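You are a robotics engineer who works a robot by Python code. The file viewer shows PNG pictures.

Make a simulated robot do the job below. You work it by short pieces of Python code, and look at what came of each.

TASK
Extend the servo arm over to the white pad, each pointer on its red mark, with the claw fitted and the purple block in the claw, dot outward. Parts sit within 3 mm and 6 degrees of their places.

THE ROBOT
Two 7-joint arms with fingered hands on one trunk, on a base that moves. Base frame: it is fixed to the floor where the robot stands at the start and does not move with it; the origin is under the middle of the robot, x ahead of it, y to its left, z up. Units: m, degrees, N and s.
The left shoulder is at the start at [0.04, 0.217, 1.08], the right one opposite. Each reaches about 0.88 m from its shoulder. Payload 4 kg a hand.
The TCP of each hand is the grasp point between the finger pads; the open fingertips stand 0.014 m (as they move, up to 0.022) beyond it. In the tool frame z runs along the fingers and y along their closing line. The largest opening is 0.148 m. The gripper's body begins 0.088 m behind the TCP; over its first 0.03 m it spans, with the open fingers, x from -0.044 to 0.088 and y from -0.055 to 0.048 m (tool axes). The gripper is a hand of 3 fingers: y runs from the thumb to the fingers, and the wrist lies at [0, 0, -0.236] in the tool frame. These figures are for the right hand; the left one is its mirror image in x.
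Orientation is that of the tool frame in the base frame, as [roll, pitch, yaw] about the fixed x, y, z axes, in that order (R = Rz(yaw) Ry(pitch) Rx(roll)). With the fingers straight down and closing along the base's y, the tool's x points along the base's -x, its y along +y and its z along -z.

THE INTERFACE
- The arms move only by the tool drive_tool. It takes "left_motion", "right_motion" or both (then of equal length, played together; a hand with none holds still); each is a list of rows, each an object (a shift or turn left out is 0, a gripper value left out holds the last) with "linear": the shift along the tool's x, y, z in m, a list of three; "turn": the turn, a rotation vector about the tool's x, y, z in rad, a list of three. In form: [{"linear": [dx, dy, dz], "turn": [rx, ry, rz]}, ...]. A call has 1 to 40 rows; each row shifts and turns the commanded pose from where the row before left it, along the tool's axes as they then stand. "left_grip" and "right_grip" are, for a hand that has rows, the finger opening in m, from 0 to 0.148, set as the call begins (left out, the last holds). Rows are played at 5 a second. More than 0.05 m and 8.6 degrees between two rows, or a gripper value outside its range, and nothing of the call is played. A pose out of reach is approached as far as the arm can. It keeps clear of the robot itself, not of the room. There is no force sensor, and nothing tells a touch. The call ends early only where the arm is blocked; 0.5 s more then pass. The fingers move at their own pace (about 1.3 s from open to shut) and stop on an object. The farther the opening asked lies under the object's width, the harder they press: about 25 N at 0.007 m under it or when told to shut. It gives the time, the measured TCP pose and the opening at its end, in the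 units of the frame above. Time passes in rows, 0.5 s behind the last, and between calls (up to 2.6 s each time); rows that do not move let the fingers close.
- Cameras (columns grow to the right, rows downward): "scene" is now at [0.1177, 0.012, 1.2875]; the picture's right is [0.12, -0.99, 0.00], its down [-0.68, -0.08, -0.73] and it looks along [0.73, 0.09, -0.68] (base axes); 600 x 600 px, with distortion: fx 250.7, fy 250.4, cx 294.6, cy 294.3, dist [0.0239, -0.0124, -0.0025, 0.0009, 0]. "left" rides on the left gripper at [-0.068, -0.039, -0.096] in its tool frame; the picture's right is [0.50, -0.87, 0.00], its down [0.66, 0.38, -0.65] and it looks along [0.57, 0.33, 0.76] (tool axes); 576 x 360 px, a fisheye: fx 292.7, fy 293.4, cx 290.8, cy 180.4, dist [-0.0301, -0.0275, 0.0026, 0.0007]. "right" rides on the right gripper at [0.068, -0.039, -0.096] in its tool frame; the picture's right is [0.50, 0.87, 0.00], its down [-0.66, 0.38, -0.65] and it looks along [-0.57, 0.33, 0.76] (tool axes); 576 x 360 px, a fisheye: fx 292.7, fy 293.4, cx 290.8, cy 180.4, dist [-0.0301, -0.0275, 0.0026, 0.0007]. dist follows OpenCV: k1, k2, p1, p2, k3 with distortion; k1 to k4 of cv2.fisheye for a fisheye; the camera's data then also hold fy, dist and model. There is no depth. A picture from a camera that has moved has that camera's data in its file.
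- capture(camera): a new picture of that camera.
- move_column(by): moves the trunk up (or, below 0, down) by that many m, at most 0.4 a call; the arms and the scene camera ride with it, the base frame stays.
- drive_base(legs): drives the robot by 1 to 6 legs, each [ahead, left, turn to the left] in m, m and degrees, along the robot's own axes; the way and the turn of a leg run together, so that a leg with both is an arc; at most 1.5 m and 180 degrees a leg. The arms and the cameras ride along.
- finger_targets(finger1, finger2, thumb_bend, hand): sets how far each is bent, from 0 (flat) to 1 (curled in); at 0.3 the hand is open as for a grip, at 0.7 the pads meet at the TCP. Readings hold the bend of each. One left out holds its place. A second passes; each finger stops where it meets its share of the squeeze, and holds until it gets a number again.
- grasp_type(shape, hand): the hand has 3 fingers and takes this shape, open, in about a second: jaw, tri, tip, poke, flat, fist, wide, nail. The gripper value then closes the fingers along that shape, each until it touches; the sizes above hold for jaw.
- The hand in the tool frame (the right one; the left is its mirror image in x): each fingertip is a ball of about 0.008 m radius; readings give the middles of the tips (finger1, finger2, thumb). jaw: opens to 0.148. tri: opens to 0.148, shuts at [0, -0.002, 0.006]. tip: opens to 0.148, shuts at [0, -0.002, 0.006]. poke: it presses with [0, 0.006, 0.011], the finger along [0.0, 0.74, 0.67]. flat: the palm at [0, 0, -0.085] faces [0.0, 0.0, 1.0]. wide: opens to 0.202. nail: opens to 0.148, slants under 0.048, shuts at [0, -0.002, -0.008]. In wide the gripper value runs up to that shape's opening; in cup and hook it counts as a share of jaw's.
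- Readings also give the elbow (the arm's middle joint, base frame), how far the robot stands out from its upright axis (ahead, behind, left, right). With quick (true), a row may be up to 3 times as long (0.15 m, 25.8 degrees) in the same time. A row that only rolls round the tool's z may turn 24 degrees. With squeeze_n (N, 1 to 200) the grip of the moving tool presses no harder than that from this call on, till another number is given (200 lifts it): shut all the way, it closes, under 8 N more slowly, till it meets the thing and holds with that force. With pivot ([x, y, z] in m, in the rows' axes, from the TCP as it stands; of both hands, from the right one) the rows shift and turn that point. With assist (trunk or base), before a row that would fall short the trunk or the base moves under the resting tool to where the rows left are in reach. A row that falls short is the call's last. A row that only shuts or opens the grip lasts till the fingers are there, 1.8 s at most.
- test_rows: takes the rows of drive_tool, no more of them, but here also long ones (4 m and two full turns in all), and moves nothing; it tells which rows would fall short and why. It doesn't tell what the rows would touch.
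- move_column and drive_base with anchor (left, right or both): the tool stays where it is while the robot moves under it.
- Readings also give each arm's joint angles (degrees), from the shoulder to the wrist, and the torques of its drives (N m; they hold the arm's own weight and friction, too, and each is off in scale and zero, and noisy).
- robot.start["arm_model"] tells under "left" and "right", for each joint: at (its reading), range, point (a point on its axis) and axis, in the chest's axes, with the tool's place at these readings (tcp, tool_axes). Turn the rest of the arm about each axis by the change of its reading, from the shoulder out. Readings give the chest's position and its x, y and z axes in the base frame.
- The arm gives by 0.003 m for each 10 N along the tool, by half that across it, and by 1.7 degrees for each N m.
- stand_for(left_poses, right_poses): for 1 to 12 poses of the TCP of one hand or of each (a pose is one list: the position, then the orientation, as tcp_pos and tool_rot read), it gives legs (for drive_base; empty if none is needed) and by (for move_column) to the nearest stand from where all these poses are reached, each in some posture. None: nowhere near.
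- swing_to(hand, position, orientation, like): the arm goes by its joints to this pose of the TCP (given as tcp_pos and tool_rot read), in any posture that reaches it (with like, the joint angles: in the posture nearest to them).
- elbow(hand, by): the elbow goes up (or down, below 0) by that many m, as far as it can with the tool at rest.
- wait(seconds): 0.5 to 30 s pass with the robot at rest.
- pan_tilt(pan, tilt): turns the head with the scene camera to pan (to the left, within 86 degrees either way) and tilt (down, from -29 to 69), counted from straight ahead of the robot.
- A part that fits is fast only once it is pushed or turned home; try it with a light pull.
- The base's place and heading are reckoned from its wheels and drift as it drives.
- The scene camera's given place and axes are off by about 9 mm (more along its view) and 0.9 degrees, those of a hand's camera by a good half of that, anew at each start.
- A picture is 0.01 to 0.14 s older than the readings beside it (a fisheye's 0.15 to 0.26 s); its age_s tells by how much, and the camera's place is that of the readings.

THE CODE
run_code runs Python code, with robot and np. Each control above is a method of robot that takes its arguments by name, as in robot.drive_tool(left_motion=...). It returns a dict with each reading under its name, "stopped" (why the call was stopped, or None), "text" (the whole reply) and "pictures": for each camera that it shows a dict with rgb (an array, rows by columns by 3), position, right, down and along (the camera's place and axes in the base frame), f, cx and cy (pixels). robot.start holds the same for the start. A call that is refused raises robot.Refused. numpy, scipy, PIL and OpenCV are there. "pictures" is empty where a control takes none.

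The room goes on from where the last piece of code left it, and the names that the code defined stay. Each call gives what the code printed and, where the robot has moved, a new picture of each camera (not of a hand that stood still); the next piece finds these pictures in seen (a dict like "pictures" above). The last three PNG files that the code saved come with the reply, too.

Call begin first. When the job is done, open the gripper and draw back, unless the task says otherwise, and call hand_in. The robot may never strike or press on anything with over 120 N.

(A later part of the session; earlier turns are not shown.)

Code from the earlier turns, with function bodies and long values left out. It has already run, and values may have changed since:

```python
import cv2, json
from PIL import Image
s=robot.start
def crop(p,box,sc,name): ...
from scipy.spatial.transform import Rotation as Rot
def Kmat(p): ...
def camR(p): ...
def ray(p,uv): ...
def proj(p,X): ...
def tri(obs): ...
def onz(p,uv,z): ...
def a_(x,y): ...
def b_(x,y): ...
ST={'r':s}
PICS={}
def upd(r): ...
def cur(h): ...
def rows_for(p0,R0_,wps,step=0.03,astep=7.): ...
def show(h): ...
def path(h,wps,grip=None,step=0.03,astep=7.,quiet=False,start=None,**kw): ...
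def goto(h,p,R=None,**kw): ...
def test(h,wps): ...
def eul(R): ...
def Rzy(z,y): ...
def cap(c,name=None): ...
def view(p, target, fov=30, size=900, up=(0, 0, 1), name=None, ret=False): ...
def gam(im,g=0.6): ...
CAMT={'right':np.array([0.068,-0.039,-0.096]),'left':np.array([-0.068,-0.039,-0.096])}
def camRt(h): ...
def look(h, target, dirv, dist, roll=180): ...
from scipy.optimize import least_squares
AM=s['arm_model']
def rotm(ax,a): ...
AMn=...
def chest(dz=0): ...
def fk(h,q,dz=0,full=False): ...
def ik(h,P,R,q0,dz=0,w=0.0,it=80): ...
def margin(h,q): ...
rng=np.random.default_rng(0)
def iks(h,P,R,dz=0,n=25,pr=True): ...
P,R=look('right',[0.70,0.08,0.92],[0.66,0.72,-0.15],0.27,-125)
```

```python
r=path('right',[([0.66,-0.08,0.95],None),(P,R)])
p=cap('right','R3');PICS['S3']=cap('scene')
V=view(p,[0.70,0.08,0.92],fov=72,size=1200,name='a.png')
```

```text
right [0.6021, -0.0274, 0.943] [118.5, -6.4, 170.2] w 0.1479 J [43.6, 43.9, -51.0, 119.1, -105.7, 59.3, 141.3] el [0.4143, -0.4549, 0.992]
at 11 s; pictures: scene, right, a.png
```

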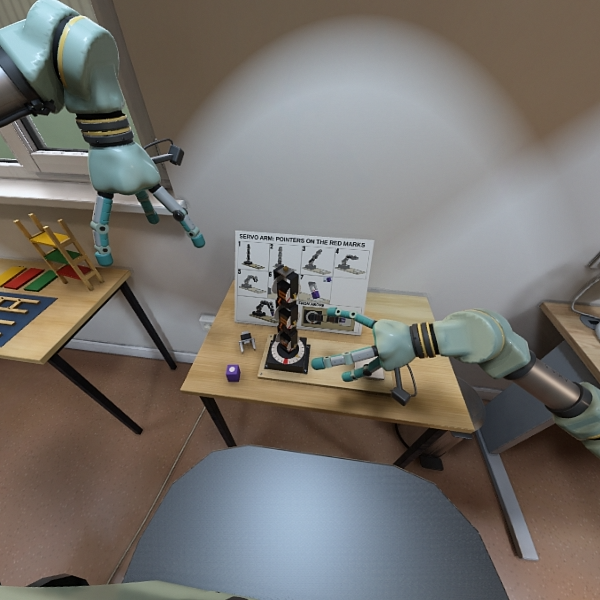

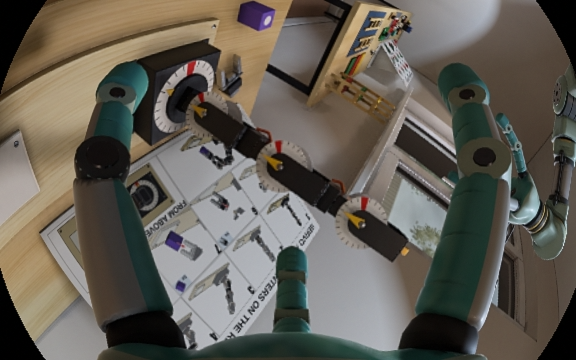

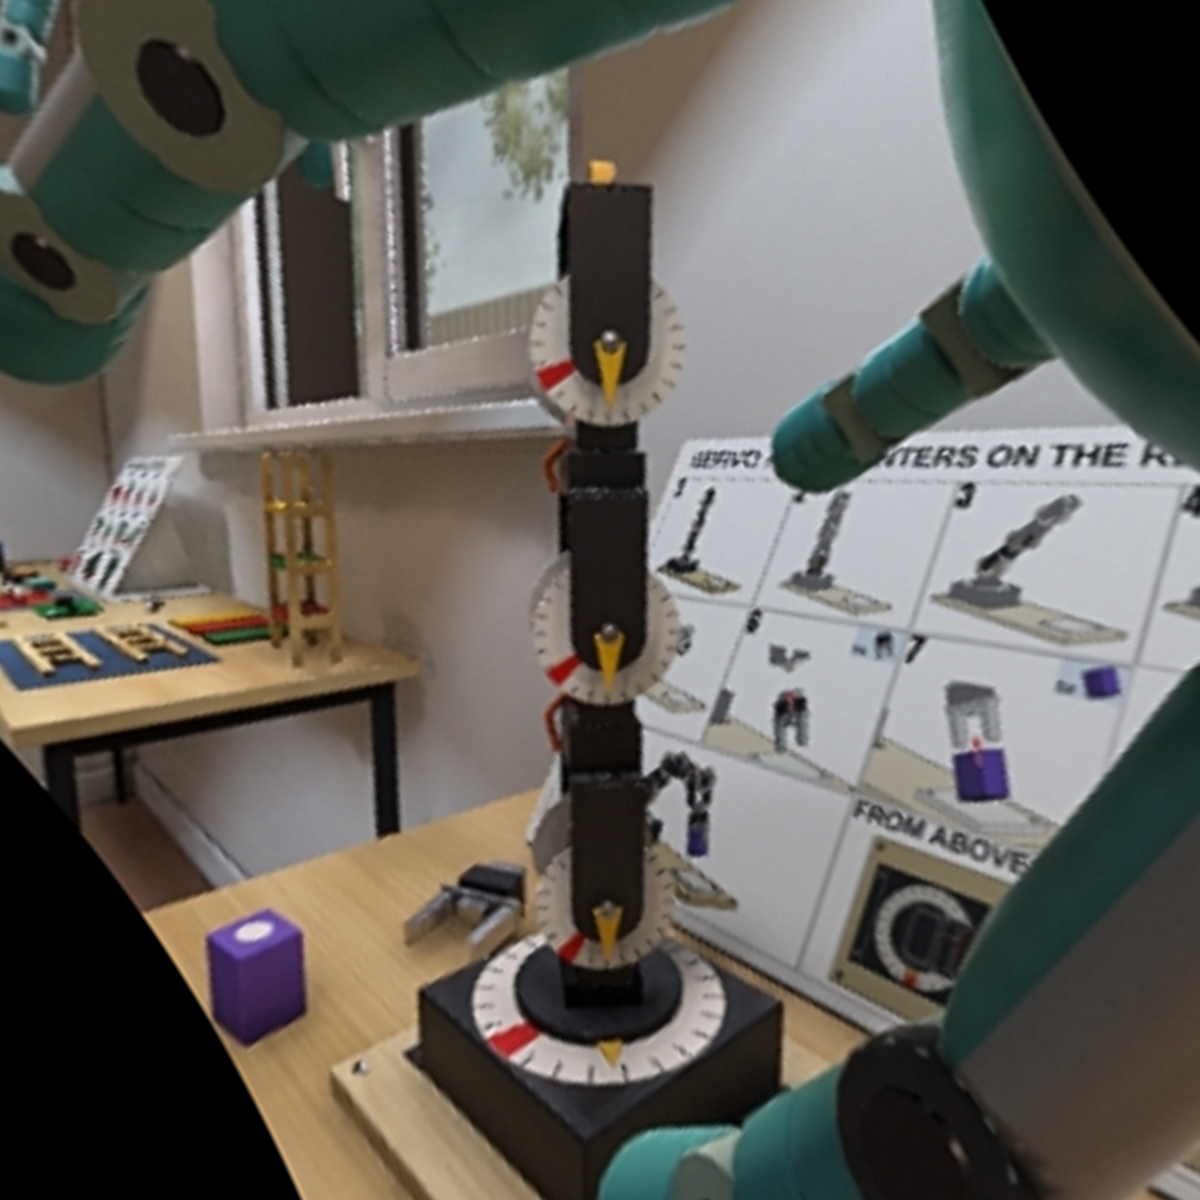

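```python
ZT=0.745
def hand_spheres(h,w=0.148,tips=None):
    sx=1 if h=='right' else -1
    t=w/0.148
    if tips is None: tips=[np.array([sx*(0.007+0.064*t),0.004+0.037*t,0.006]),np.array([-sx*(0.007+0.064*t),0.004+0.037*t,0.006]),np.array([0,-0.008-0.074*t,0.006])]
    bases=[np.array([sx*0.03,0.018,-0.095]),np.array([-sx*0.03,0.018,-0.095]),np.array([0,-0.035,-0.095])]
    S=[]
    for tp,b in zip(tips,bases):
        tp=np.array(tp);rad=b.copy();rad[2]=0;rad/=np.linalg.norm(rad)
        kn=b+(tp-b)*0.68+rad*0.012
        for u in np.linspace(0,1,5):S.append(np.r_[b+(kn-b)*u,0.012])
        for u in np.linspace(0,1,4)[1:]:S.append(np.r_[kn+(tp-kn)*u,0.009])
    S+= [np.r_[0,0,-0.125,0.048],np.r_[0,0,-0.16,0.04],np.r_[0,0,-0.2,0.042],np.r_[0,0,-0.24,0.055],np.r_[CAMT[h]+[sx*0.004,-0.002,-0.01],0.024]]
    return np.array(S)
def d_box(P,c,half,R=np.eye(3)):
    q=np.abs((P-c)@R)-half
    return np.linalg.norm(np.maximum(q,0),axis=1)+np.minimum(q.max(1),0)
sl=np.radians(14)
OBS={'table':(np.array([0.785,-0.015,ZT-0.02]),np.array([0.235,0.37,0.02]),np.eye(3)),
 'board':(np.array([0.70,-0.03,ZT+0.004]),np.array([0.07,0.185,0.006]),np.eye(3)),
 'sheet':(np.array([0.805+0.14*np.sin(sl),0.07,ZT+0.14*np.cos(sl)]),np.array([0.004,0.21,0.145]),rotm([0,1,0],sl)),
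 'sbase':(np.array([0.70,0.08,ZT+0.02]),np.array([0.05,0.055,0.028]),np.eye(3)),
 'sarm':(np.array([0.70,0.08,0.92]),np.array([0.035,0.035,0.16]),np.eye(3)),
 'block':(np.array([0.62,0.22,ZT+0.02]),np.array([0.016,0.016,0.022]),np.eye(3)),
 'claw':(np.array([0.73,0.22,ZT+0.01]),np.array([0.035,0.025,0.012]),np.eye(3)),
 'wall':(np.array([1.12,0,1.]),np.array([0.05,2,1.]),np.eye(3))}
def clear(h,P,R,w=0.148,q=None,skip=(),dz=0):
    S=hand_spheres(h,w);C=R.apply(S[:,:3])+P;rad=S[:,3]
    if q is not None:
        pts=fk(h,q,dz,True)[2]
        ex=np.array([pts[3]+(pts[5]-pts[3])*u for u in np.linspace(0,1,6)]);C=np.r_[C,ex];rad=np.r_[rad,[0.06]*6]
    ds={k:float((d_box(C,*o)-rad).min()) for k,o in OBS.items() if k not in skip}
    k=min(ds,key=ds.get);return k,round(ds[k],3)
def check(h,wps,w=0.148,skip=(),start=None,q0=None,dz=0,pr=True):
    p,R=start if start is not None else cur(h);q=np.array(q0 if q0 is not None else ST['r'][h+'_joint angles']);ok=True
    for j,(p1,R1) in enumerate(wps):
        p1=np.array(p1,float);R1=R if R1 is None else R1;rv=(R.inv()*R1).as_rotvec()
        n=max(2,int(np.linalg.norm(p1-p)/0.02),int(np.degrees(np.linalg.norm(rv))/6));best=('',9);emax=0
        for u in np.linspace(0,1,n+1)[1:]:
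            pp=p+(p1-p)*u;RR=R*Rot.from_rotvec(rv*u);q,e=ik(h,pp,RR,q,dz,w=0.15,it=22);emax=max(emax,e)
            c=clear(h,pp,RR,w,q,skip,dz)
            if c[1]<best[1]:best=c
        if pr:print(j,p1.round(3),'clear',best,'ikerr %.4f'%emax,'q',q.round(0),'m %.0f'%margin(h,q))
        p,R=p1,R1
    return q
views=[look('right',[0.70,0.05,0.82],[0.45,0.72,-0.55],0.27,-125),
 look('right',[0.70,-0.08,0.76],[0.45,0.35,-0.8],0.26,-150),
 look('right',[0.72,-0.08,0.76],[0.1,0.2,-0.95],0.26,-110),
 look('right',[0.72,-0.05,0.76],[0.3,0.45,-0.85],0.28,-60),
 look('right',[0.74,-0.02,0.80],[0.8,0.15,-0.55],0.30,-60),
 look('right',[0.74,0.02,0.85],[0.95,0.1,-0.25],0.30,-90)]
check('right',views)
```

```text
0 [ 0.635 -0.054  0.899] clear ('sarm', 0.053) ikerr 0.0000 q [ 65.  37. -70.  94. -98.  83. 125.] m 47
1 [ 0.638 -0.128  0.871] clear ('sarm', 0.08) ikerr 0.0000 q [  79.   37.  -89.   95. -110.   94.  135.] m 37
2 [ 0.706 -0.108  0.892] clear ('sheet', 0.013) ikerr 0.0000 q [  85.    8. -107.   32.  -97.  128.   99.] m 30
3 [ 0.674 -0.12   0.892] clear ('sheet', 0.024) ikerr 0.0000 q [ 74.  47. -96.  83. -48.  61. 159.] m 13
4 [ 0.597 -0.047  0.899] clear ('board', 0.066) ikerr 0.0000 q [  6.  38. -41. 132.  17. -34. 106.] m 12
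5 [0.571 0.002 0.895] clear ('sarm', 0.077) ikerr 0.0000 q [  9.  33. -49. 134.  12. -42.  78.] m 10
at 11 s; pictures: none, as the robot has not moved
```

```python
views[2]=(views[2][0]+[-0.05,0,0.01],views[2][1]);views[3]=(views[3][0]+[-0.04,0,0.01],views[3][1])
check('right',views[:4])
for i,v in enumerate(views[:4]):
    r=goto('right',*v)
    if r['stopped']:break
    upd(robot.wait(seconds=0.5));p=cap('right','R%d'%(4+i));p['tool']=cur('right');PICS['S%d'%(4+i)]=cap('scene')
def mosaic(names,name='a.png',nc=2,sc=1.5):
    ims=[PICS[n]['rgb'] if isinstance(n,str) else n for n in names]
    while len(ims)%nc:ims.append(np.zeros_like(ims[0]))
    M=np.vstack([np.hstack(ims[i:i+nc]) for i in range(0,len(ims),nc)])
    Image.fromarray(M).resize((int(M.shape[1]*sc),int(M.shape[0]*sc)),Image.LANCZOS).save(name)
mosaic(['R4','R5','R6','R7'])
```

```text
0 [ 0.635 -0.054  0.899] clear ('sarm', 0.053) ikerr 0.0000 q [ 65.  37. -70.  94. -98.  83. 125.] m 47
1 [ 0.638 -0.128  0.871] clear ('sarm', 0.08) ikerr 0.0000 q [  79.   37.  -89.   95. -110.   94.  135.] m 37
2 [ 0.656 -0.108  0.902] clear ('sheet', 0.052) ikerr 0.0000 q [  86.   21. -101.   62.  -93.  116.  122.] m 44
3 [ 0.634 -0.12   0.902] clear ('sheet', 0.061) ikerr 0.0000 q [  80.   52. -106.   95.  -41.   52.  160.] m 12
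right [0.6366, -0.0534, 0.8991] [140.0, -18.8, 176.3] w 0.1479 J [62.0, 36.6, -65.8, 95.7, -101.1, 86.5, 125.2] el [0.4897, -0.4123, 1.0429]
right [0.6365, -0.1296, 0.8698] [168.8, -14.8, 165.4] w 0.1479 J [74.5, 36.9, -81.4, 97.0, -116.5, 100.9, 133.0] el [0.5096, -0.4128, 1.0974]
right [0.6578, -0.1071, 0.9039] [-173.9, -36.0, 146.1] w 0.1479 J [81.6, 22.4, -89.3, 64.6, -105.4, 123.0, 122.8] el [0.5532, -0.3305, 1.126]
right [0.6305, -0.1191, 0.9017] [176.0, -60.9, 99.4] w 0.1479 J [63.5, 53.5, -80.5, 97.5, -62.8, 59.5, 173.2] el [0.4299, -0.4928, 1.0737]
at 20 s; pictures: scene, right, a.png
```

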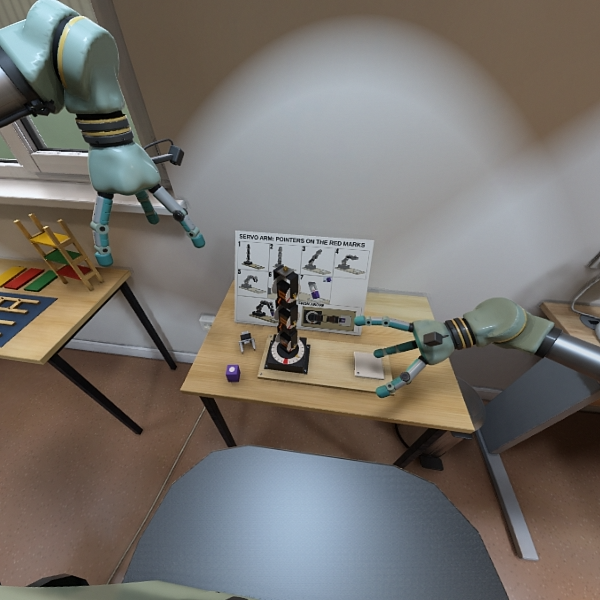

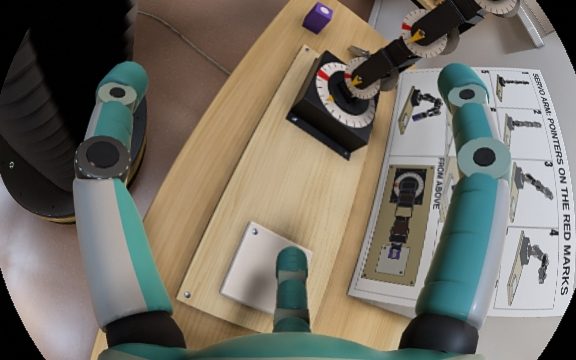

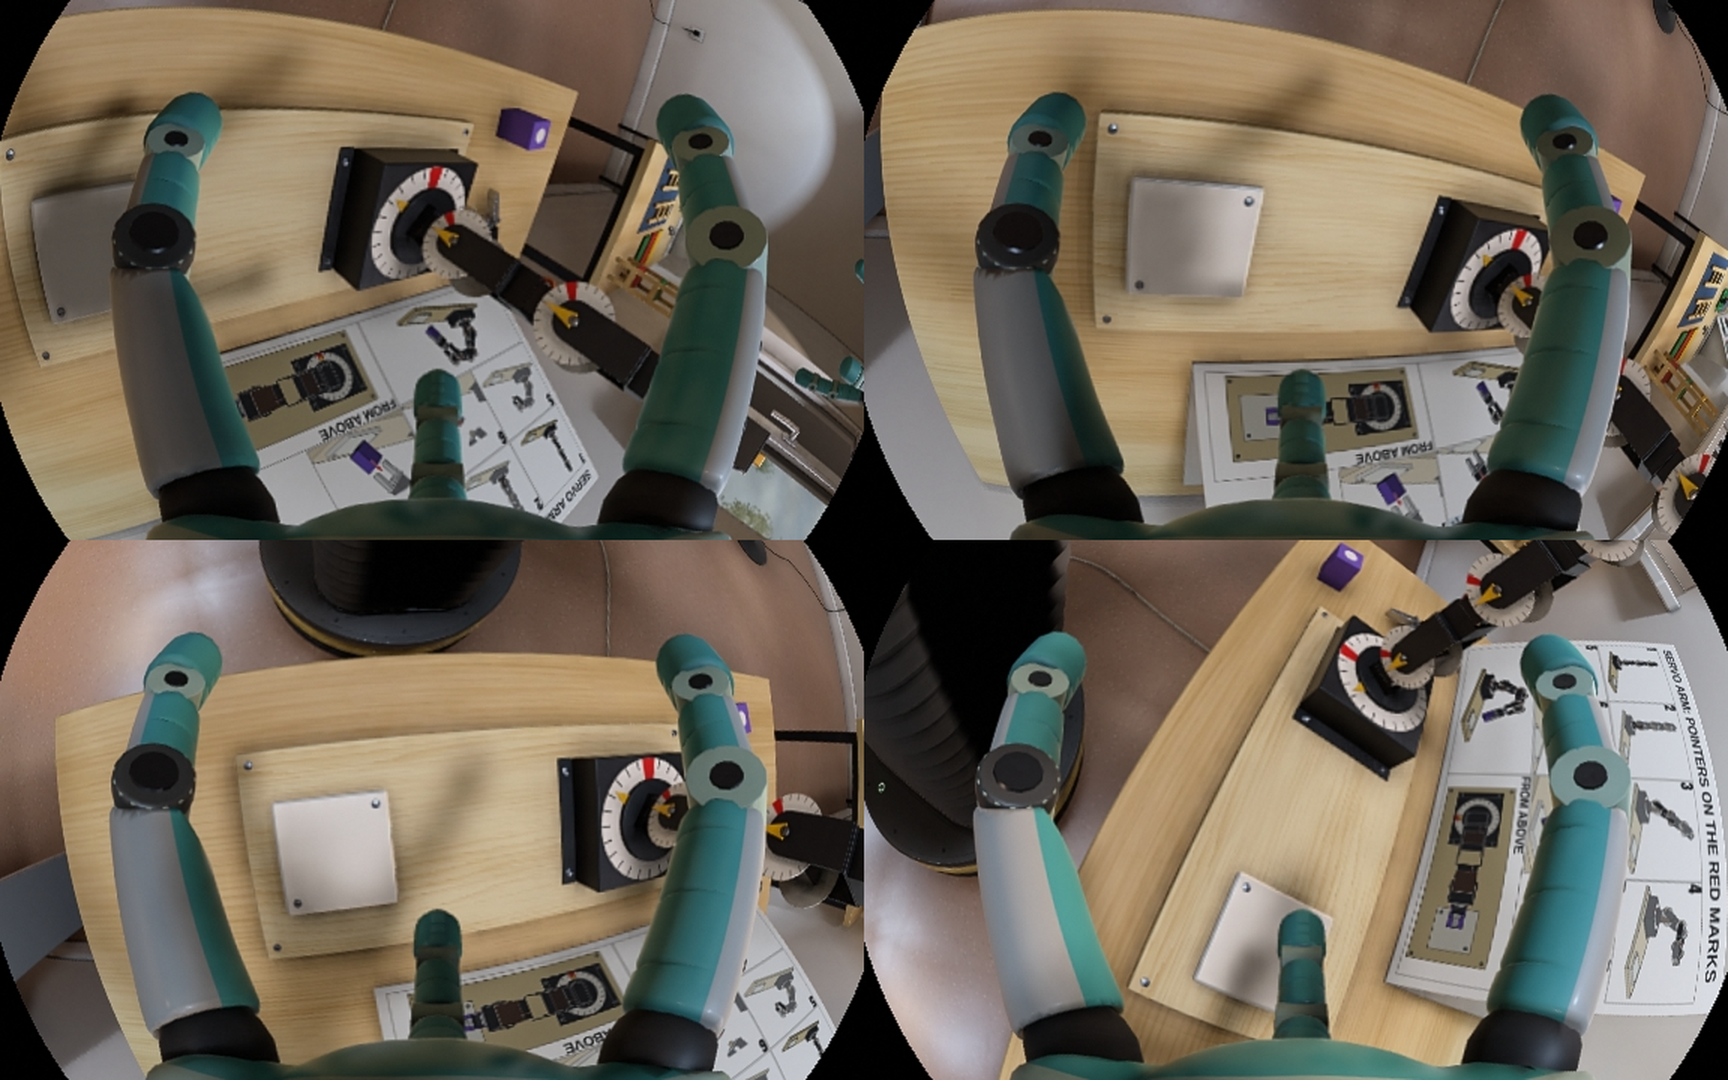

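```python
P,R=look('right',[0.70,-0.08,0.76],[0.45,0.35,-0.8],0.26,-150)
r=goto('right',[0.60,-0.22,0.98],R)
for yaw in [-90,-135,180,90]:
    R=Rot.from_euler('z',yaw,degrees=True)*Rzy([0,0,-1],[0,1,0])
    print(yaw,'cam dir',R.apply(-CAMT['left']/0.124));check('left',[([0.66,0.30,1.05],Rot.from_euler('z',yaw/2,degrees=True)*Rzy([0,0,-1],[0,1,0])),([0.66,0.28,0.90],R)])
```

```text
right [0.6007, -0.2185, 0.9799] [168.7, -14.6, 165.1] w 0.1479 J [97.9, 52.4, -96.0, 107.3, -98.7, 100.0, 128.9] el [0.4552, -0.4885, 1.2103]
-90 cam dir [ 0.3145  0.5484 -0.7742]
0 [0.66 0.3  1.05] clear ('sarm', 0.106) ikerr 0.0000 q [ 115.   50. -108.   99. -109.  109. -124.] m 39
1 [0.66 0.28 0.9 ] clear ('sarm', 0.07) ikerr 0.0000 q [ 100.   48. -113.  102. -112.   88. -154.] m 18
-135 cam dir [ 0.6102  0.1654 -0.7742]
0 [0.66 0.3  1.05] clear ('sarm', 0.105) ikerr 0.0000 q [ 117.   50. -110.   99. -107.  107. -146.] m 26
1 [0.66 0.28 0.9 ] clear ('sarm', 0.078) ikerr 0.1010 q [ 115.   40. -139.  102.  -93.   66. -171.] m 1
180 cam dir [ 0.5484 -0.3145 -0.7742]
0 [0.66 0.3  1.05] clear ('sarm', 0.113) ikerr 0.0000 q [ 113.   51. -105.   99. -111.  111.   10.] m 42
1 [0.66 0.28 0.9 ] clear ('sarm', 0.086) ikerr 0.0000 q [  92.   50. -100.  102. -120.   97.  113.] m 42
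90 cam dir [-0.3145 -0.5484 -0.7742]
0 [0.66 0.3  1.05] clear ('sarm', 0.11) ikerr 0.0000 q [ 113.   51. -105.   99. -111.  111.  -35.] m 42
1 [0.66 0.28 0.9 ] clear ('sheet', 0.084) ikerr 0.0000 q [  93.   50. -103.  102. -119.   95.   23.] m 42
at 23 s; pictures: scene, right
```

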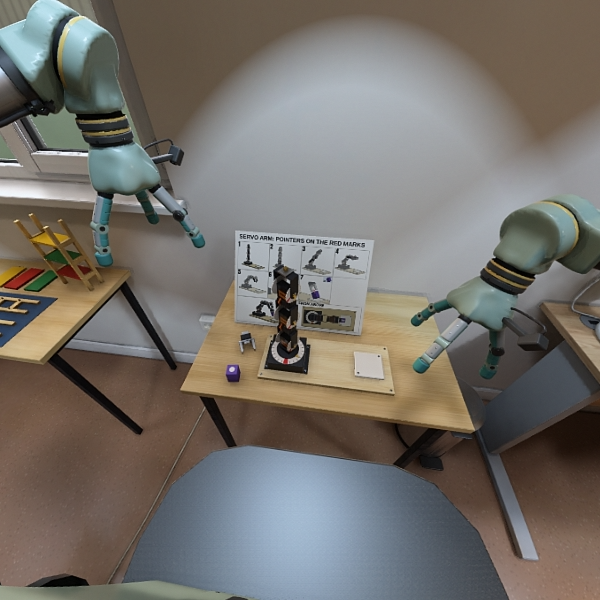

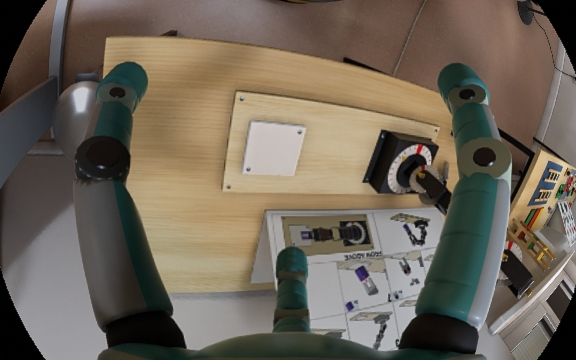

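```python
PICS['R8']=cap('right');PICS['R8']['tool']=cur('right')
def Rdown(yaw): return Rot.from_euler('z',yaw,degrees=True)*Rzy([0,0,-1],[0,1,0])
def snap(h,name):
    upd(robot.wait(seconds=0.5));p=cap(h,name);p['tool']=cur(h);return p
lv=[([0.68,0.30,1.0],Rdown(45)),([0.695,0.235,0.86],Rdown(90)),([0.69,0.235,0.86],Rdown(135)),([0.685,0.235,0.84],Rdown(180))]
check('left',lv)
```

```text
0 [0.68 0.3  1.  ] clear ('sarm', 0.109) ikerr 0.0000 q [ 106.   49. -104.   96. -113.  106.  -34.] m 43
1 [0.695 0.235 0.86 ] clear ('sheet', 0.041) ikerr 0.0000 q [  89.   40. -103.   93. -118.   90.   26.] m 44
2 [0.69  0.235 0.86 ] clear ('sarm', 0.029) ikerr 0.0000 q [  89.   41. -103.   94. -119.   90.   72.] m 44
3 [0.685 0.235 0.84 ] clear ('sarm', 0.034) ikerr 0.0000 q [  85.   41. -101.   94. -122.   91.  117.] m 42
at 23 s; pictures: none, as the robot has not moved
```

```python
lv=[([0.68,0.30,1.0],Rdown(45)),([0.695,0.245,0.86],Rdown(90)),([0.69,0.25,0.86],Rdown(135)),([0.685,0.245,0.84],Rdown(180))]
for i,v in enumerate(lv):
    r=goto('left',*v)
    if r['stopped']:break
    snap('left','L%d'%i)
mosaic(['L0','L1','L2','L3'])
```

```text
left [0.6791, 0.301, 1.0012] [179.7, 0.0, -135.1] w 0.1485 J [94.0, 50.4, -84.6, 96.9, -128.4, 121.6, -40.1] el [0.468, 0.4781, 1.2013]
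left [0.6951, 0.2421, 0.8587] [-179.8, -0.2, -90.0] w 0.1485 J [70.8, 41.6, -74.5, 93.8, -141.6, 113.4, 12.6] el [0.4875, 0.4378, 1.0932]
left [0.6904, 0.2507, 0.8615] [179.9, -0.2, -45.1] w 0.1485 J [67.2, 42.1, -68.7, 95.0, -146.6, 118.8, 53.5] el [0.4803, 0.4393, 1.0761]
left [0.6854, 0.2443, 0.8387] [-180.0, 0.3, 0.1] w 0.1485 J [65.3, 41.5, -69.4, 95.1, -147.0, 116.8, 100.4] el [0.4769, 0.4365, 1.064]
at 33 s; pictures: scene, left, a.png
```

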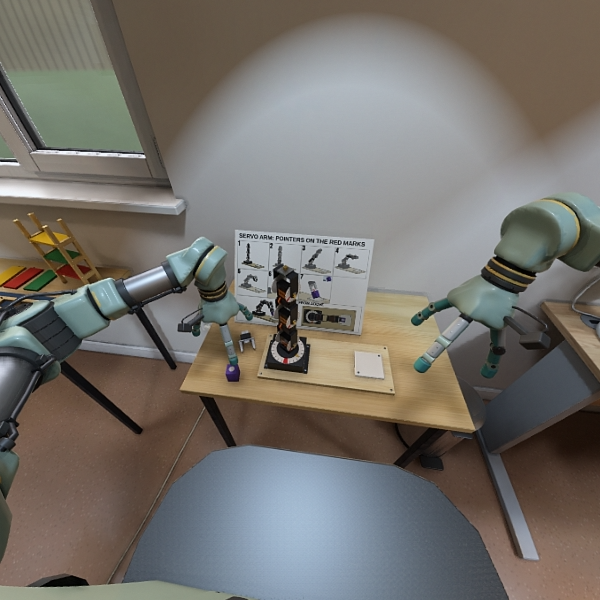

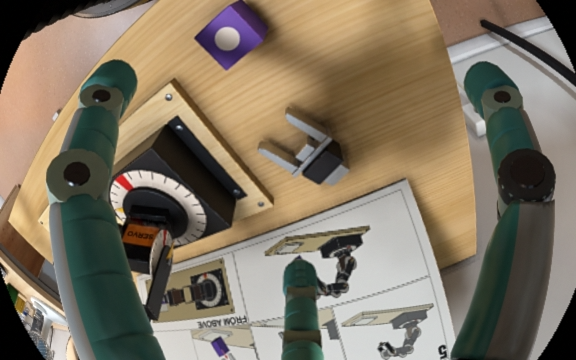

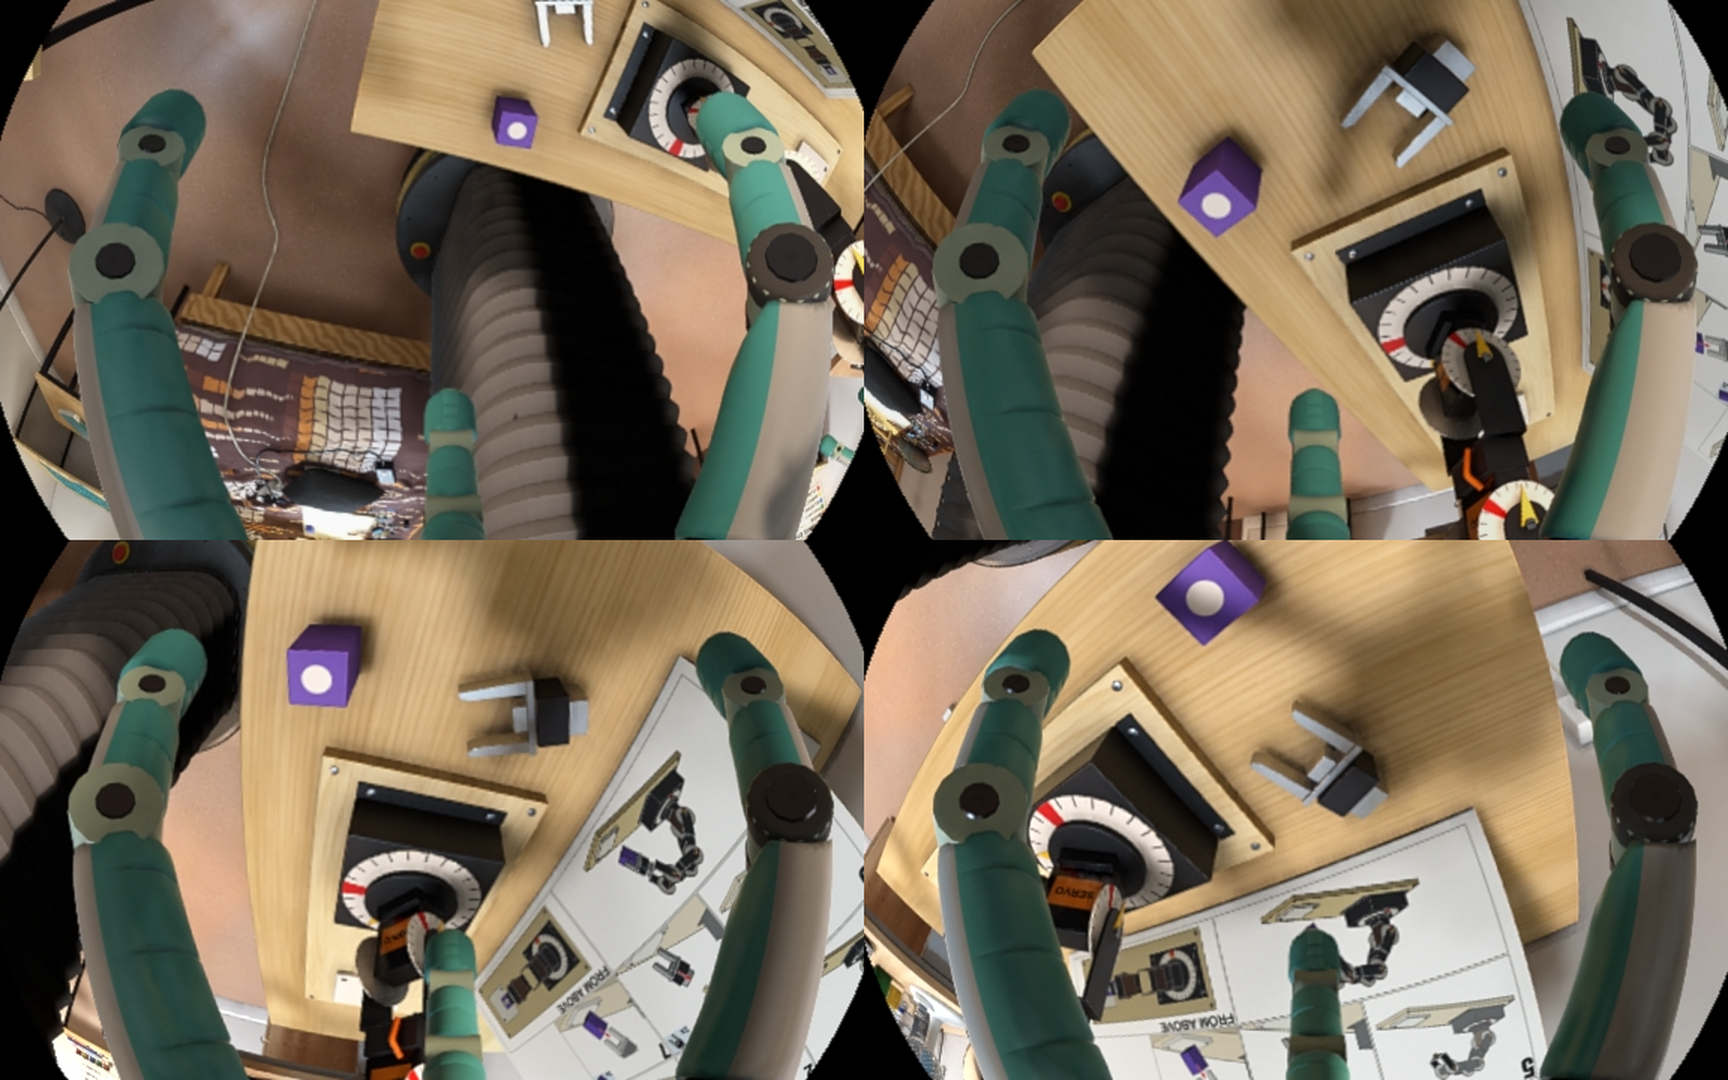

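```python
def m_(x,y): 
    return ((x%864)/1.5-.17,(y%540)/1.5-.17)
obs={
'bFL':{'R4':m_(467,131),'R6':m_(674,733),'R7':m_(1323,616),'L0':m_(593,130),'L1':m_(1309,257),'L2':m_(334,770),'L3':m_(1117,686),'R8':(436,130)},
'bBL':{'L0':m_(646,4),'L1':m_(1502,172),'L2':m_(531,812),'L3':m_(1255,846)},
'bFR':{'R4':m_(10,154),'R5':m_(1113,128),'R6':m_(248,766),'R7':m_(1146,982),'R8':(243,98)},
'bBR':{'R4':m_(46,356),'R5':m_(1107,319),'R6':m_(277,947),'R8':(228,187)},
'pFL':{'R5':m_(1249,202),'R6':m_(376,803),'R7':m_(1246,887),'R8':(299,132)},
'pBR':{'R4':m_(60,312),'R5':m_(1140,285),'R6':m_(297,903),'R8':(248,170)},
'dot':{'R4':m_(540,135),'R7':m_(1351,556),'L0':m_(517,131),'L1':m_(1216,205),'L2':m_(316,679),'L3':m_(1205,597),'R3':(268,20),'R2':(544,129)},
'fLF':{'L0':m_(614,110),'L1':m_(1353,254),'L2':m_(371,792),'L3':m_(1132,731)},
'fLB':{'L0':m_(647,36),'L1':m_(1469,203),'L2':m_(491,817),'L3':m_(1219,828)},
'fRF':{'R4':m_(345,161),'R5':m_(1441,210),'R6':m_(566,772),'R7':m_(1306,718),'R2':(431,24)},
'fRB':{'R4':m_(328,262),'R5':m_(1405,299),'R6':m_(568,873),'R7':m_(1385,771),'R2':(379,65)},
}
X={k:tri([(PICS[n],uv) for n,uv in v.items()]) for k,v in obs.items()}
for k in X:print(k,*X[k])
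def tiles(obs,name='a.png',rad=9,sc=6,ncol=16,pred=None):
    T=[]
    for k,v in obs.items():
        for n,uv in v.items():
            M=np.array([[1/sc,0,uv[0]-rad],[0,1/sc,uv[1]-rad]])
            t=cv2.warpAffine(PICS[n]['rgb'],M,(2*rad*sc,2*rad*sc),flags=cv2.INTER_CUBIC|cv2.WARP_INVERSE_MAP).copy()
            cv2.drawMarker(t,(rad*sc,rad*sc),(255,0,0),cv2.MARKER_CROSS,10,1)
            cv2.putText(t,k+' '+n,(2,12),cv2.FONT_HERSHEY_SIMPLEX,0.42,(0,255,255),1);T.append(t)
    while len(T)%ncol:T.append(T[0]*0)
    Image.fromarray(np.vstack([np.hstack(T[i:i+ncol]) for i in range(0,len(T),ncol)])).save(name)
tiles(obs)
```

```text
bFL [0.647  0.1512 0.7319] [3.5, 3.6, 1.5, 6.4, 5.5, 5.0, 4.0, 3.3]
bBL [0.791  0.1447 0.7235] [2.9, 2.0, 2.1, 3.8]
bFR [ 0.6406 -0.1931  0.7289] [2.1, 0.8, 2.4, 2.6, 1.5]
bBR [ 0.7712 -0.1955  0.7281] [2.7, 0.3, 2.4, 1.4]
pFL [ 0.6751 -0.1111  0.7397] [0.4, 1.9, 3.0, 1.8]
pBR [ 0.7359 -0.1724  0.7381] [2.3, 0.5, 2.3, 1.5]
dot [0.6354 0.2278 0.7615] [1.9, 0.7, 5.8, 4.0, 4.1, 7.1, 3.9, 1.4]
fLF [0.677  0.1296 0.7188] [1.7, 3.2, 1.7, 4.4]
fLB [0.7625 0.1348 0.7269] [3.6, 1.8, 2.7, 4.3]
fRF [0.668  0.0289 0.7392] [0.9, 2.0, 1.0, 2.0, 1.1]
fRB [0.744  0.025  0.7427] [2.1, 3.1, 1.4, 3.6, 0.9]
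at 33 s; pictures: a.png
```

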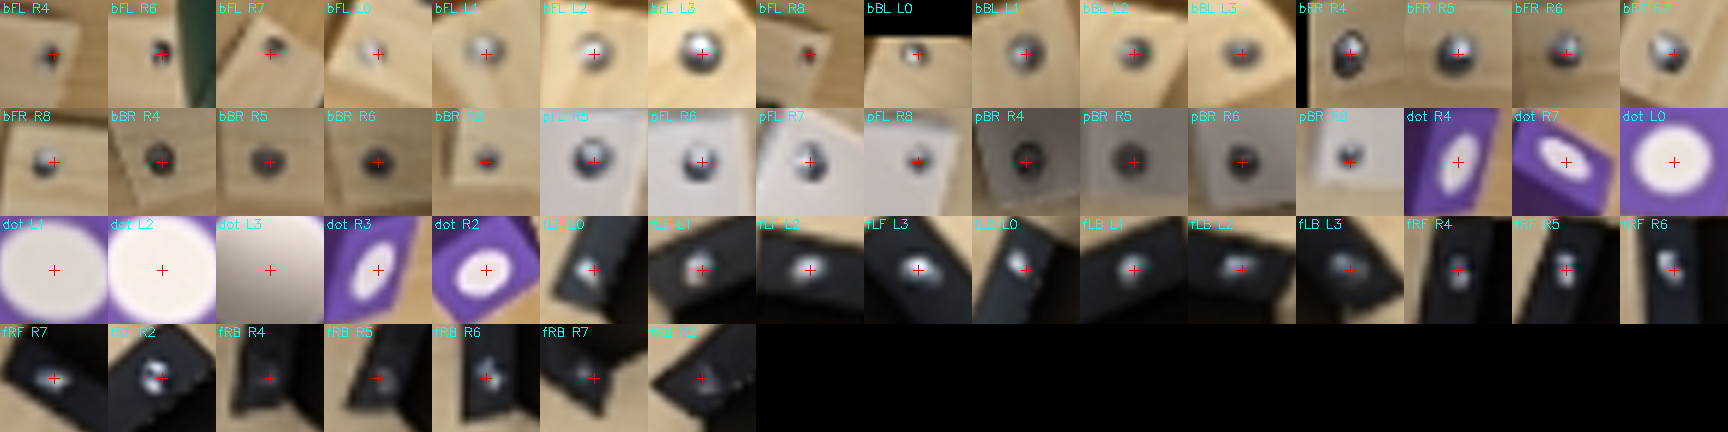

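```python
# small manual refinements (tile px, 6 per image px)
adj={('bFL','R4'):(-4,3),('bFL','R7'):(3,-7),('bFL','L0'):(-5,-1),('bFL','R8'):(-2,0),('bBL','L0'):(-3,0),('bFR','R5'):(-3,2),('bFR','R6'):(-3,-2),('bFR','R7'):(-5,-2),('bFR','R8'):(-7,1),('bFL','L3'):(-2,-2),('pFL','R5'):(-2,-3),('pFL','R6'):(-2,1),('pBR','R8'):(0,-4),('fLB','L0'):(-6,-4),('fRF','R6'):(-5,-3),('fRF','R2'):(-6,0),('fRB','R7'):(-7,-3),('fLB','L2'):(-2,-2),('fRB','R5'):(4,2),('bBR','R4'):(-2,-1),('bBR','R8'):(0,-2),('pBR','R5'):(-3,-1)}
for (k,n),d in adj.items(): obs[k][n]=tuple(np.array(obs[k][n])+np.array(d)/6)
def dotc(p,uv,r=16):
    im=p['rgb'].astype(float);x0,y0=int(uv[0]),int(uv[1]);ya=max(0,y0-r);xa=max(0,x0-r);sub=im[ya:y0+r+1,xa:x0+r+1]
    g=sub[...,1];c=g[y0-ya,x0-xa];m=(g>c*0.68).astype(np.uint8);n,l=cv2.connectedComponents(m,connectivity=4);m=l==l[y0-ya,x0-xa]
    yy,xx=np.nonzero(m);return (xx.mean()+xa,yy.mean()+ya),m.sum()
for n,uv in obs['dot'].items():
    c,a=dotc(PICS[n],uv);print(n,np.round(uv,1),np.round(c,1),a)
    if np.hypot(*(np.array(c)-uv))<1.5:obs['dot'][n]=c
CAL={'R':np.zeros(6),'L':np.zeros(6),'S':np.zeros(6)}
def corr(p,c,extra=None):
    q=dict(p);Rc=camR(p);u,_,vt=np.linalg.svd(Rc);Rc=u@vt
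    if extra is not None:c=c+extra
    q['position']=p['position']+Rc@c[:3];R2=Rc@Rot.from_rotvec(c[3:]).as_matrix()
    q['right'],q['down'],q['along']=R2.T;return q
def BA(obs,sp=0.0005,sr=0.0012,spx=0.5):
    ks=list(obs);ns=sorted({n for v in obs.values() for n in v})
    X0=np.array([tri([(corr(PICS[n],CAL[n[0]]),uv) for n,uv in obs[k].items()])[0] for k in ks])
    by={n:([i for i,k in enumerate(ks) if n in obs[k]],np.array([obs[k][n] for k in ks if n in obs[k]])) for n in ns}
    def unpack(x):return dict(R=x[:6],L=x[6:12],S=x[12:18]),x[18:18+6*len(ns)].reshape(-1,6),x[18+6*len(ns):].reshape(-1,3)
    def f(x):
        C,E,P=unpack(x);r=[]
        for j,n in enumerate(ns):
            r.append(((proj(corr(PICS[n],C[n[0]],E[j]),P[by[n][0]])-by[n][1])/spx).ravel())
        r.append((E/np.r_[[sp]*3,[sr]*3]).ravel())
        for c in 'RLS':r.append(C[c]/np.r_[[0.006]*3,[0.012]*3])
        return np.concatenate(r)
    x0=np.r_[CAL['R'],CAL['L'],CAL['S'],np.zeros(6*len(ns)),X0.ravel()]
    sol=least_squares(f,x0,x_scale=0.001,loss='soft_l1',f_scale=2.,max_nfev=30)
    C,E,P=unpack(sol.x);sd=np.sqrt(np.diag(np.linalg.inv(sol.jac.T@sol.jac)))
    for i,c in enumerate('RLS'):print(c,(C[c][:3]*1000).round(1),np.degrees(C[c][3:]).round(2),'sd',(sd[6*i:6*i+3]*1000).round(1),np.degrees(sd[6*i+3:6*i+6]).round(2))
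    for j,n in enumerate(ns):
        e=proj(corr(PICS[n],C[n[0]],E[j]),P[by[n][0]])-by[n][1]
        print(n,len(e),'rms %.2f'%np.sqrt((e**2).mean()),(E[j][:3]*1000).round(1),np.degrees(E[j][3:]).round(2))
    return C,dict(zip(ns,E)),dict(zip(ks,P))
C,EX,XP=BA(obs)
for k in XP:print(k,XP[k])
```

```text
R4 [359.8  89.8] [359.8  90. ] 42
R7 [324.5  10.5] [324.2   9.9] 35
L0 [344.5  87.2] [344.3  86.9] 109
L1 [234.5 136.5] [234.3 136.7] 252
L2 [210.5  92.5] [210.6  92.4] 303
L3 [227.2  37.8] [227.4  37.2] 437
R3 [268  20] [267.1  20.2] 45
R2 [544 129] [543.6 129.5] 50
R [ 0.9  2.  -6. ] [-0.25 -0.32 -0.1 ] sd [0.9 1.  1. ] [0.15 0.15 0.15]
L [-3.4 -0.7  7. ] [-0.17 -0.91  0.94] sd [1.2 1.6 2.3] [0.25 0.3  0.3 ]
S [-0.  0.  0.] [0. 0. 0.] sd [6. 6. 6.] [0.69 0.69 0.69]
L0 5 rms 0.29 [ 0.2  0.2 -0.1] [-0.01  0.02  0.01]
L1 5 rms 0.21 [-0.  -0.2  0.3] [ 0.02 -0.01 -0.  ]
L2 5 rms 0.17 [-0.6 -0.1 -0.2] [ 0.01 -0.05 -0.  ]
L3 5 rms 0.13 [0.3 0.2 0.1] [-0.01  0.02  0.  ]
R2 3 rms 0.24 [-0.4 -0.1  0.2] [-0.   -0.05 -0.03]
R3 1 rms 0.14 [-0.1 -0.  -0. ] [ 0.   -0.02 -0.01]
R4 7 rms 0.29 [ 0.3 -0.  -0.3] [ 0.03  0.04 -0.  ]
R5 6 rms 0.15 [-0.4 -0.2 -0.2] [ 0.01 -0.03  0.  ]
R6 7 rms 0.17 [0.4 0.4 0. ] [-0.05  0.04 -0.01]
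R7 6 rms 0.27 [-0.1 -0.   0.1] [ 0.01 -0.01  0.01]
R8 5 rms 0.36 [ 0.3 -0.   0.1] [-0.01  0.04  0.03]
bFL [0.6451 0.1532 0.7327]
bBL [0.7786 0.1488 0.7314]
bFR [ 0.6413 -0.1976  0.7313]
bBR [ 0.7738 -0.1994  0.7314]
pFL [ 0.6773 -0.113   0.7394]
pBR [ 0.7384 -0.176   0.7403]
dot [0.6339 0.2285 0.7622]
fLF [0.6708 0.1409 0.7326]
fLB [0.7512 0.1412 0.7354]
fRF [0.6704 0.0311 0.7351]
fRB [0.7496 0.0285 0.7373]
at 33 s; pictures: none, as the robot has not moved
```

```python
CAL.update(C)
def cp(n): return corr(PICS[n],CAL[n[0]],EX.get(n))
sBR=tri([(cp('R2'),(228,32)),(cp('R5'),m_(1192,364)),(cp('R6'),m_(375,988)),(cp('R7'),m_(1386,984)),(cp('R8'),(266,210))]);print(sBR)
sBL=tri([(cp('L2'),m_(682,657)),(cp('L3'),m_(1475,810)),(cp('R1'),(346,200))][:2]);print(sBL)
sTL=tri([(cp('R2'),(382,327)),(cp('R7'),m_(1673,646)),(cp('R1'),(364,307))]);print(sTL)
sTR=tri([(cp('R1'),(171,251)),(corr(PICS['S1'],CAL['S']),(375,239))]);print(sTR)
O=sBL[0];U=sBR[0]-O;Wd=np.linalg.norm(U);U/=Wd;Vv=sTL[0]-O;Vv-=U*(Vv@U);Ht=np.linalg.norm(Vv);Vv/=Ht;print(Wd,Ht,U,Vv)
def ortho(p,O,U,V,w,h,res):
    a,b=np.meshgrid(np.arange(int(w/res))*res,np.arange(int(h/res))*res)
    P=O+a[...,None]*U+b[...,None]*V
    uv=proj(p,P.reshape(-1,3)).reshape(*a.shape,2).astype(np.float32)
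    return cv2.remap(p['rgb'],uv[...,0],uv[...,1],cv2.INTER_CUBIC),uv
OT=O+Vv*Ht
names=['R1','R2','R3','R4','R5','R6','R7','R8','L1','L2','L3','S1']
ORT={n:ortho(cp(n),OT,U,-Vv,Wd,Ht,0.001) for n in names}
mosaic([ORT[n][0] for n in names],nc=4,sc=1)
```

```text
(array([ 0.8226, -0.1331,  0.7249]), [0.4, 0.6, 1.1, 1.6, 0.7])
(array([0.8339, 0.2838, 0.7227]), [0.4, 0.4])
(array([0.9767, 0.2841, 0.9851]), [1.3, 1.1, 0.2])
(array([ 0.9223, -0.1355,  1.0189]), [2.5, 1.4])
0.41712226826996446 0.2986792798798366 [-0.0273 -0.9996  0.0053] [ 0.4777 -0.0084  0.8785]
at 33 s; pictures: a.png
```

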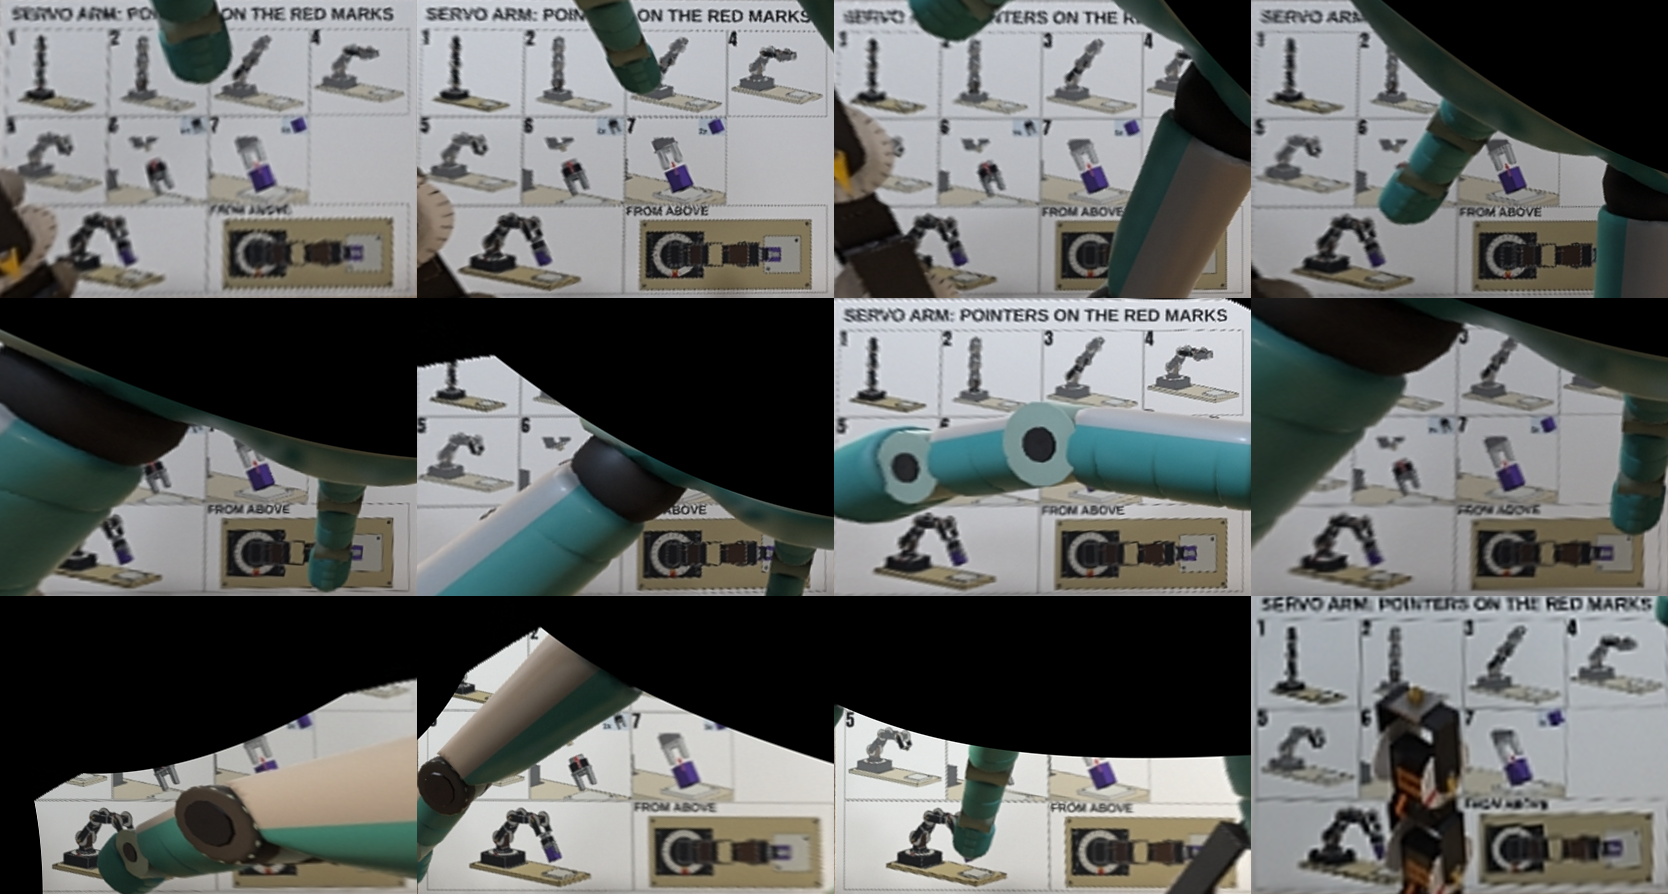

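```python
g=lambda im:cv2.GaussianBlur(cv2.cvtColor(im,cv2.COLOR_RGB2GRAY).astype(np.float32),(0,0),1.2)
REF=g(ORT['R2'][0])
pts=[(40,92),(143,92),(40,45),(345,60),(375,95),(40,150),(160,178),(195,125),(262,180),(298,127),(250,150),(90,228),(62,262),(125,250),(247,255),(350,255),(235,212),(60,18),(300,18),(255,55),(385,232),(385,278)]
def subpix(c):
    y,x=np.unravel_index(c.argmax(),c.shape)
    if y in(0,c.shape[0]-1) or x in(0,c.shape[1]-1):return None
    dx=0.5*(c[y,x-1]-c[y,x+1])/(c[y,x-1]-2*c[y,x]+c[y,x+1]);dy=0.5*(c[y-1,x]-c[y+1,x])/(c[y-1,x]-2*c[y,x]+c[y+1,x])
    return x+dx,y+dy,c[y,x]
def sheet_obs(n,p):
    im,uv=ortho(p,OT,U,-Vv,Wd,Ht,0.001);G=np.pad(g(im),30,mode='edge');out={}
    for i,(x,y) in enumerate(pts):
        h=17;T=REF[y-h:y+h+1,x-h:x+h+1];m=12
        c=cv2.matchTemplate(G[y+30-h-m:y+30+h+m+1,x+30-h-m:x+30+h+m+1],T,cv2.TM_CCOEFF_NORMED);r=subpix(c)
        if r and r[2]>0.92:
            out['s%d'%i]=tuple(proj(p,OT+U*(x+r[0]-m)*0.001-Vv*(y+r[1]-m)*0.001)[0])
    return out
for n in names:
    o=sheet_obs(n,cp(n));print(n,len(o),end='; ')
    for k,v in o.items():obs.setdefault(k,{})[n]=v
obs={k:v for k,v in obs.items() if len(v)>=3}
crop(PICS['S1'],(220,320,410,410),9,'a.png')
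C,EX,XP=BA(obs);CAL.update(C)
for k in XP:
    if k[0]!='s':print(k,XP[k],proj(cp('S1'),XP[k])[0])
```

```text
R1 21; R2 22; R3 14; R4 11; R5 6; R6 3; R7 16; R8 13; L1 2; L2 11; L3 6; S1 15; R [ 1.   3.1 -5.7] [-0.16 -0.23 -0.09] sd [0.6 0.6 0.8] [0.08 0.08 0.1 ]
L [-3.8 -2.2  8.7] [-0.39 -0.59  0.31] sd [0.9 1.  0.7] [0.14 0.17 0.14]
S [-1.5  1.  17.2] [-0.15 -0.2  -0.09] sd [4.9 4.9 2.7] [0.36 0.35 0.19]
L0 5 rms 0.25 [0.3 0.3 0. ] [-0.03  0.03  0.03]
L1 7 rms 0.22 [-0.3 -0.2  0.6] [ 0.02 -0.05  0.02]
L2 16 rms 0.12 [-0.7 -0.3 -0.2] [ 0.02 -0.05 -0.01]
L3 11 rms 0.18 [ 0.7  0.2 -0.3] [-0.01  0.07 -0.04]
R1 21 rms 0.14 [ 0.1 -0.4 -0.3] [ 0.09  0.02 -0.03]
R2 25 rms 0.16 [-0.2 -0.2  1.3] [ 0.03 -0.04 -0.05]
R3 15 rms 0.09 [-0.2  0.3 -0.2] [-0.05 -0.03 -0.01]
R4 18 rms 0.18 [ 0.4 -0.1 -0.6] [-0.02  0.06 -0.  ]
R5 12 rms 0.13 [-0.5 -0.  -0.2] [-0.   -0.06 -0.  ]
R6 10 rms 0.23 [ 0.4  0.8 -0. ] [-0.05  0.03  0.04]
R7 22 rms 0.20 [ 0.1 -0.5  0. ] [ 0.04  0.03 -0.03]
R8 18 rms 0.23 [0.  0.2 0.4] [-0.03 -0.02  0.1 ]
S1 15 rms 0.09 [-0.   0.   0.1] [-0. -0. -0.]
bFL [0.6463 0.1539 0.7333] [260.4635 373.3112]
bBL [0.778  0.1521 0.733 ] [270.2906 335.7167]
bFR [ 0.6423 -0.1973  0.7313] [390.4436 390.1683]
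bBR [ 0.7746 -0.1989  0.7318] [384.2359 348.3657]
pFL [ 0.6784 -0.1126  0.7393] [357.4511 372.5775]
pBR [ 0.7394 -0.1756  0.7406] [378.358  355.8729]
dot [0.6344 0.2287 0.763 ] [231.2396 368.5586]
fLF [0.6719 0.1428 0.7342] [266.2655 365.4351]
fLB [0.7511 0.1441 0.7369] [271.0674 342.1511]
fRF [0.6715 0.0324 0.7344] [304.7893 369.837 ]
fRB [0.7509 0.0297 0.7368] [308.1641 346.0442]
at 33 s; pictures: a.png
```

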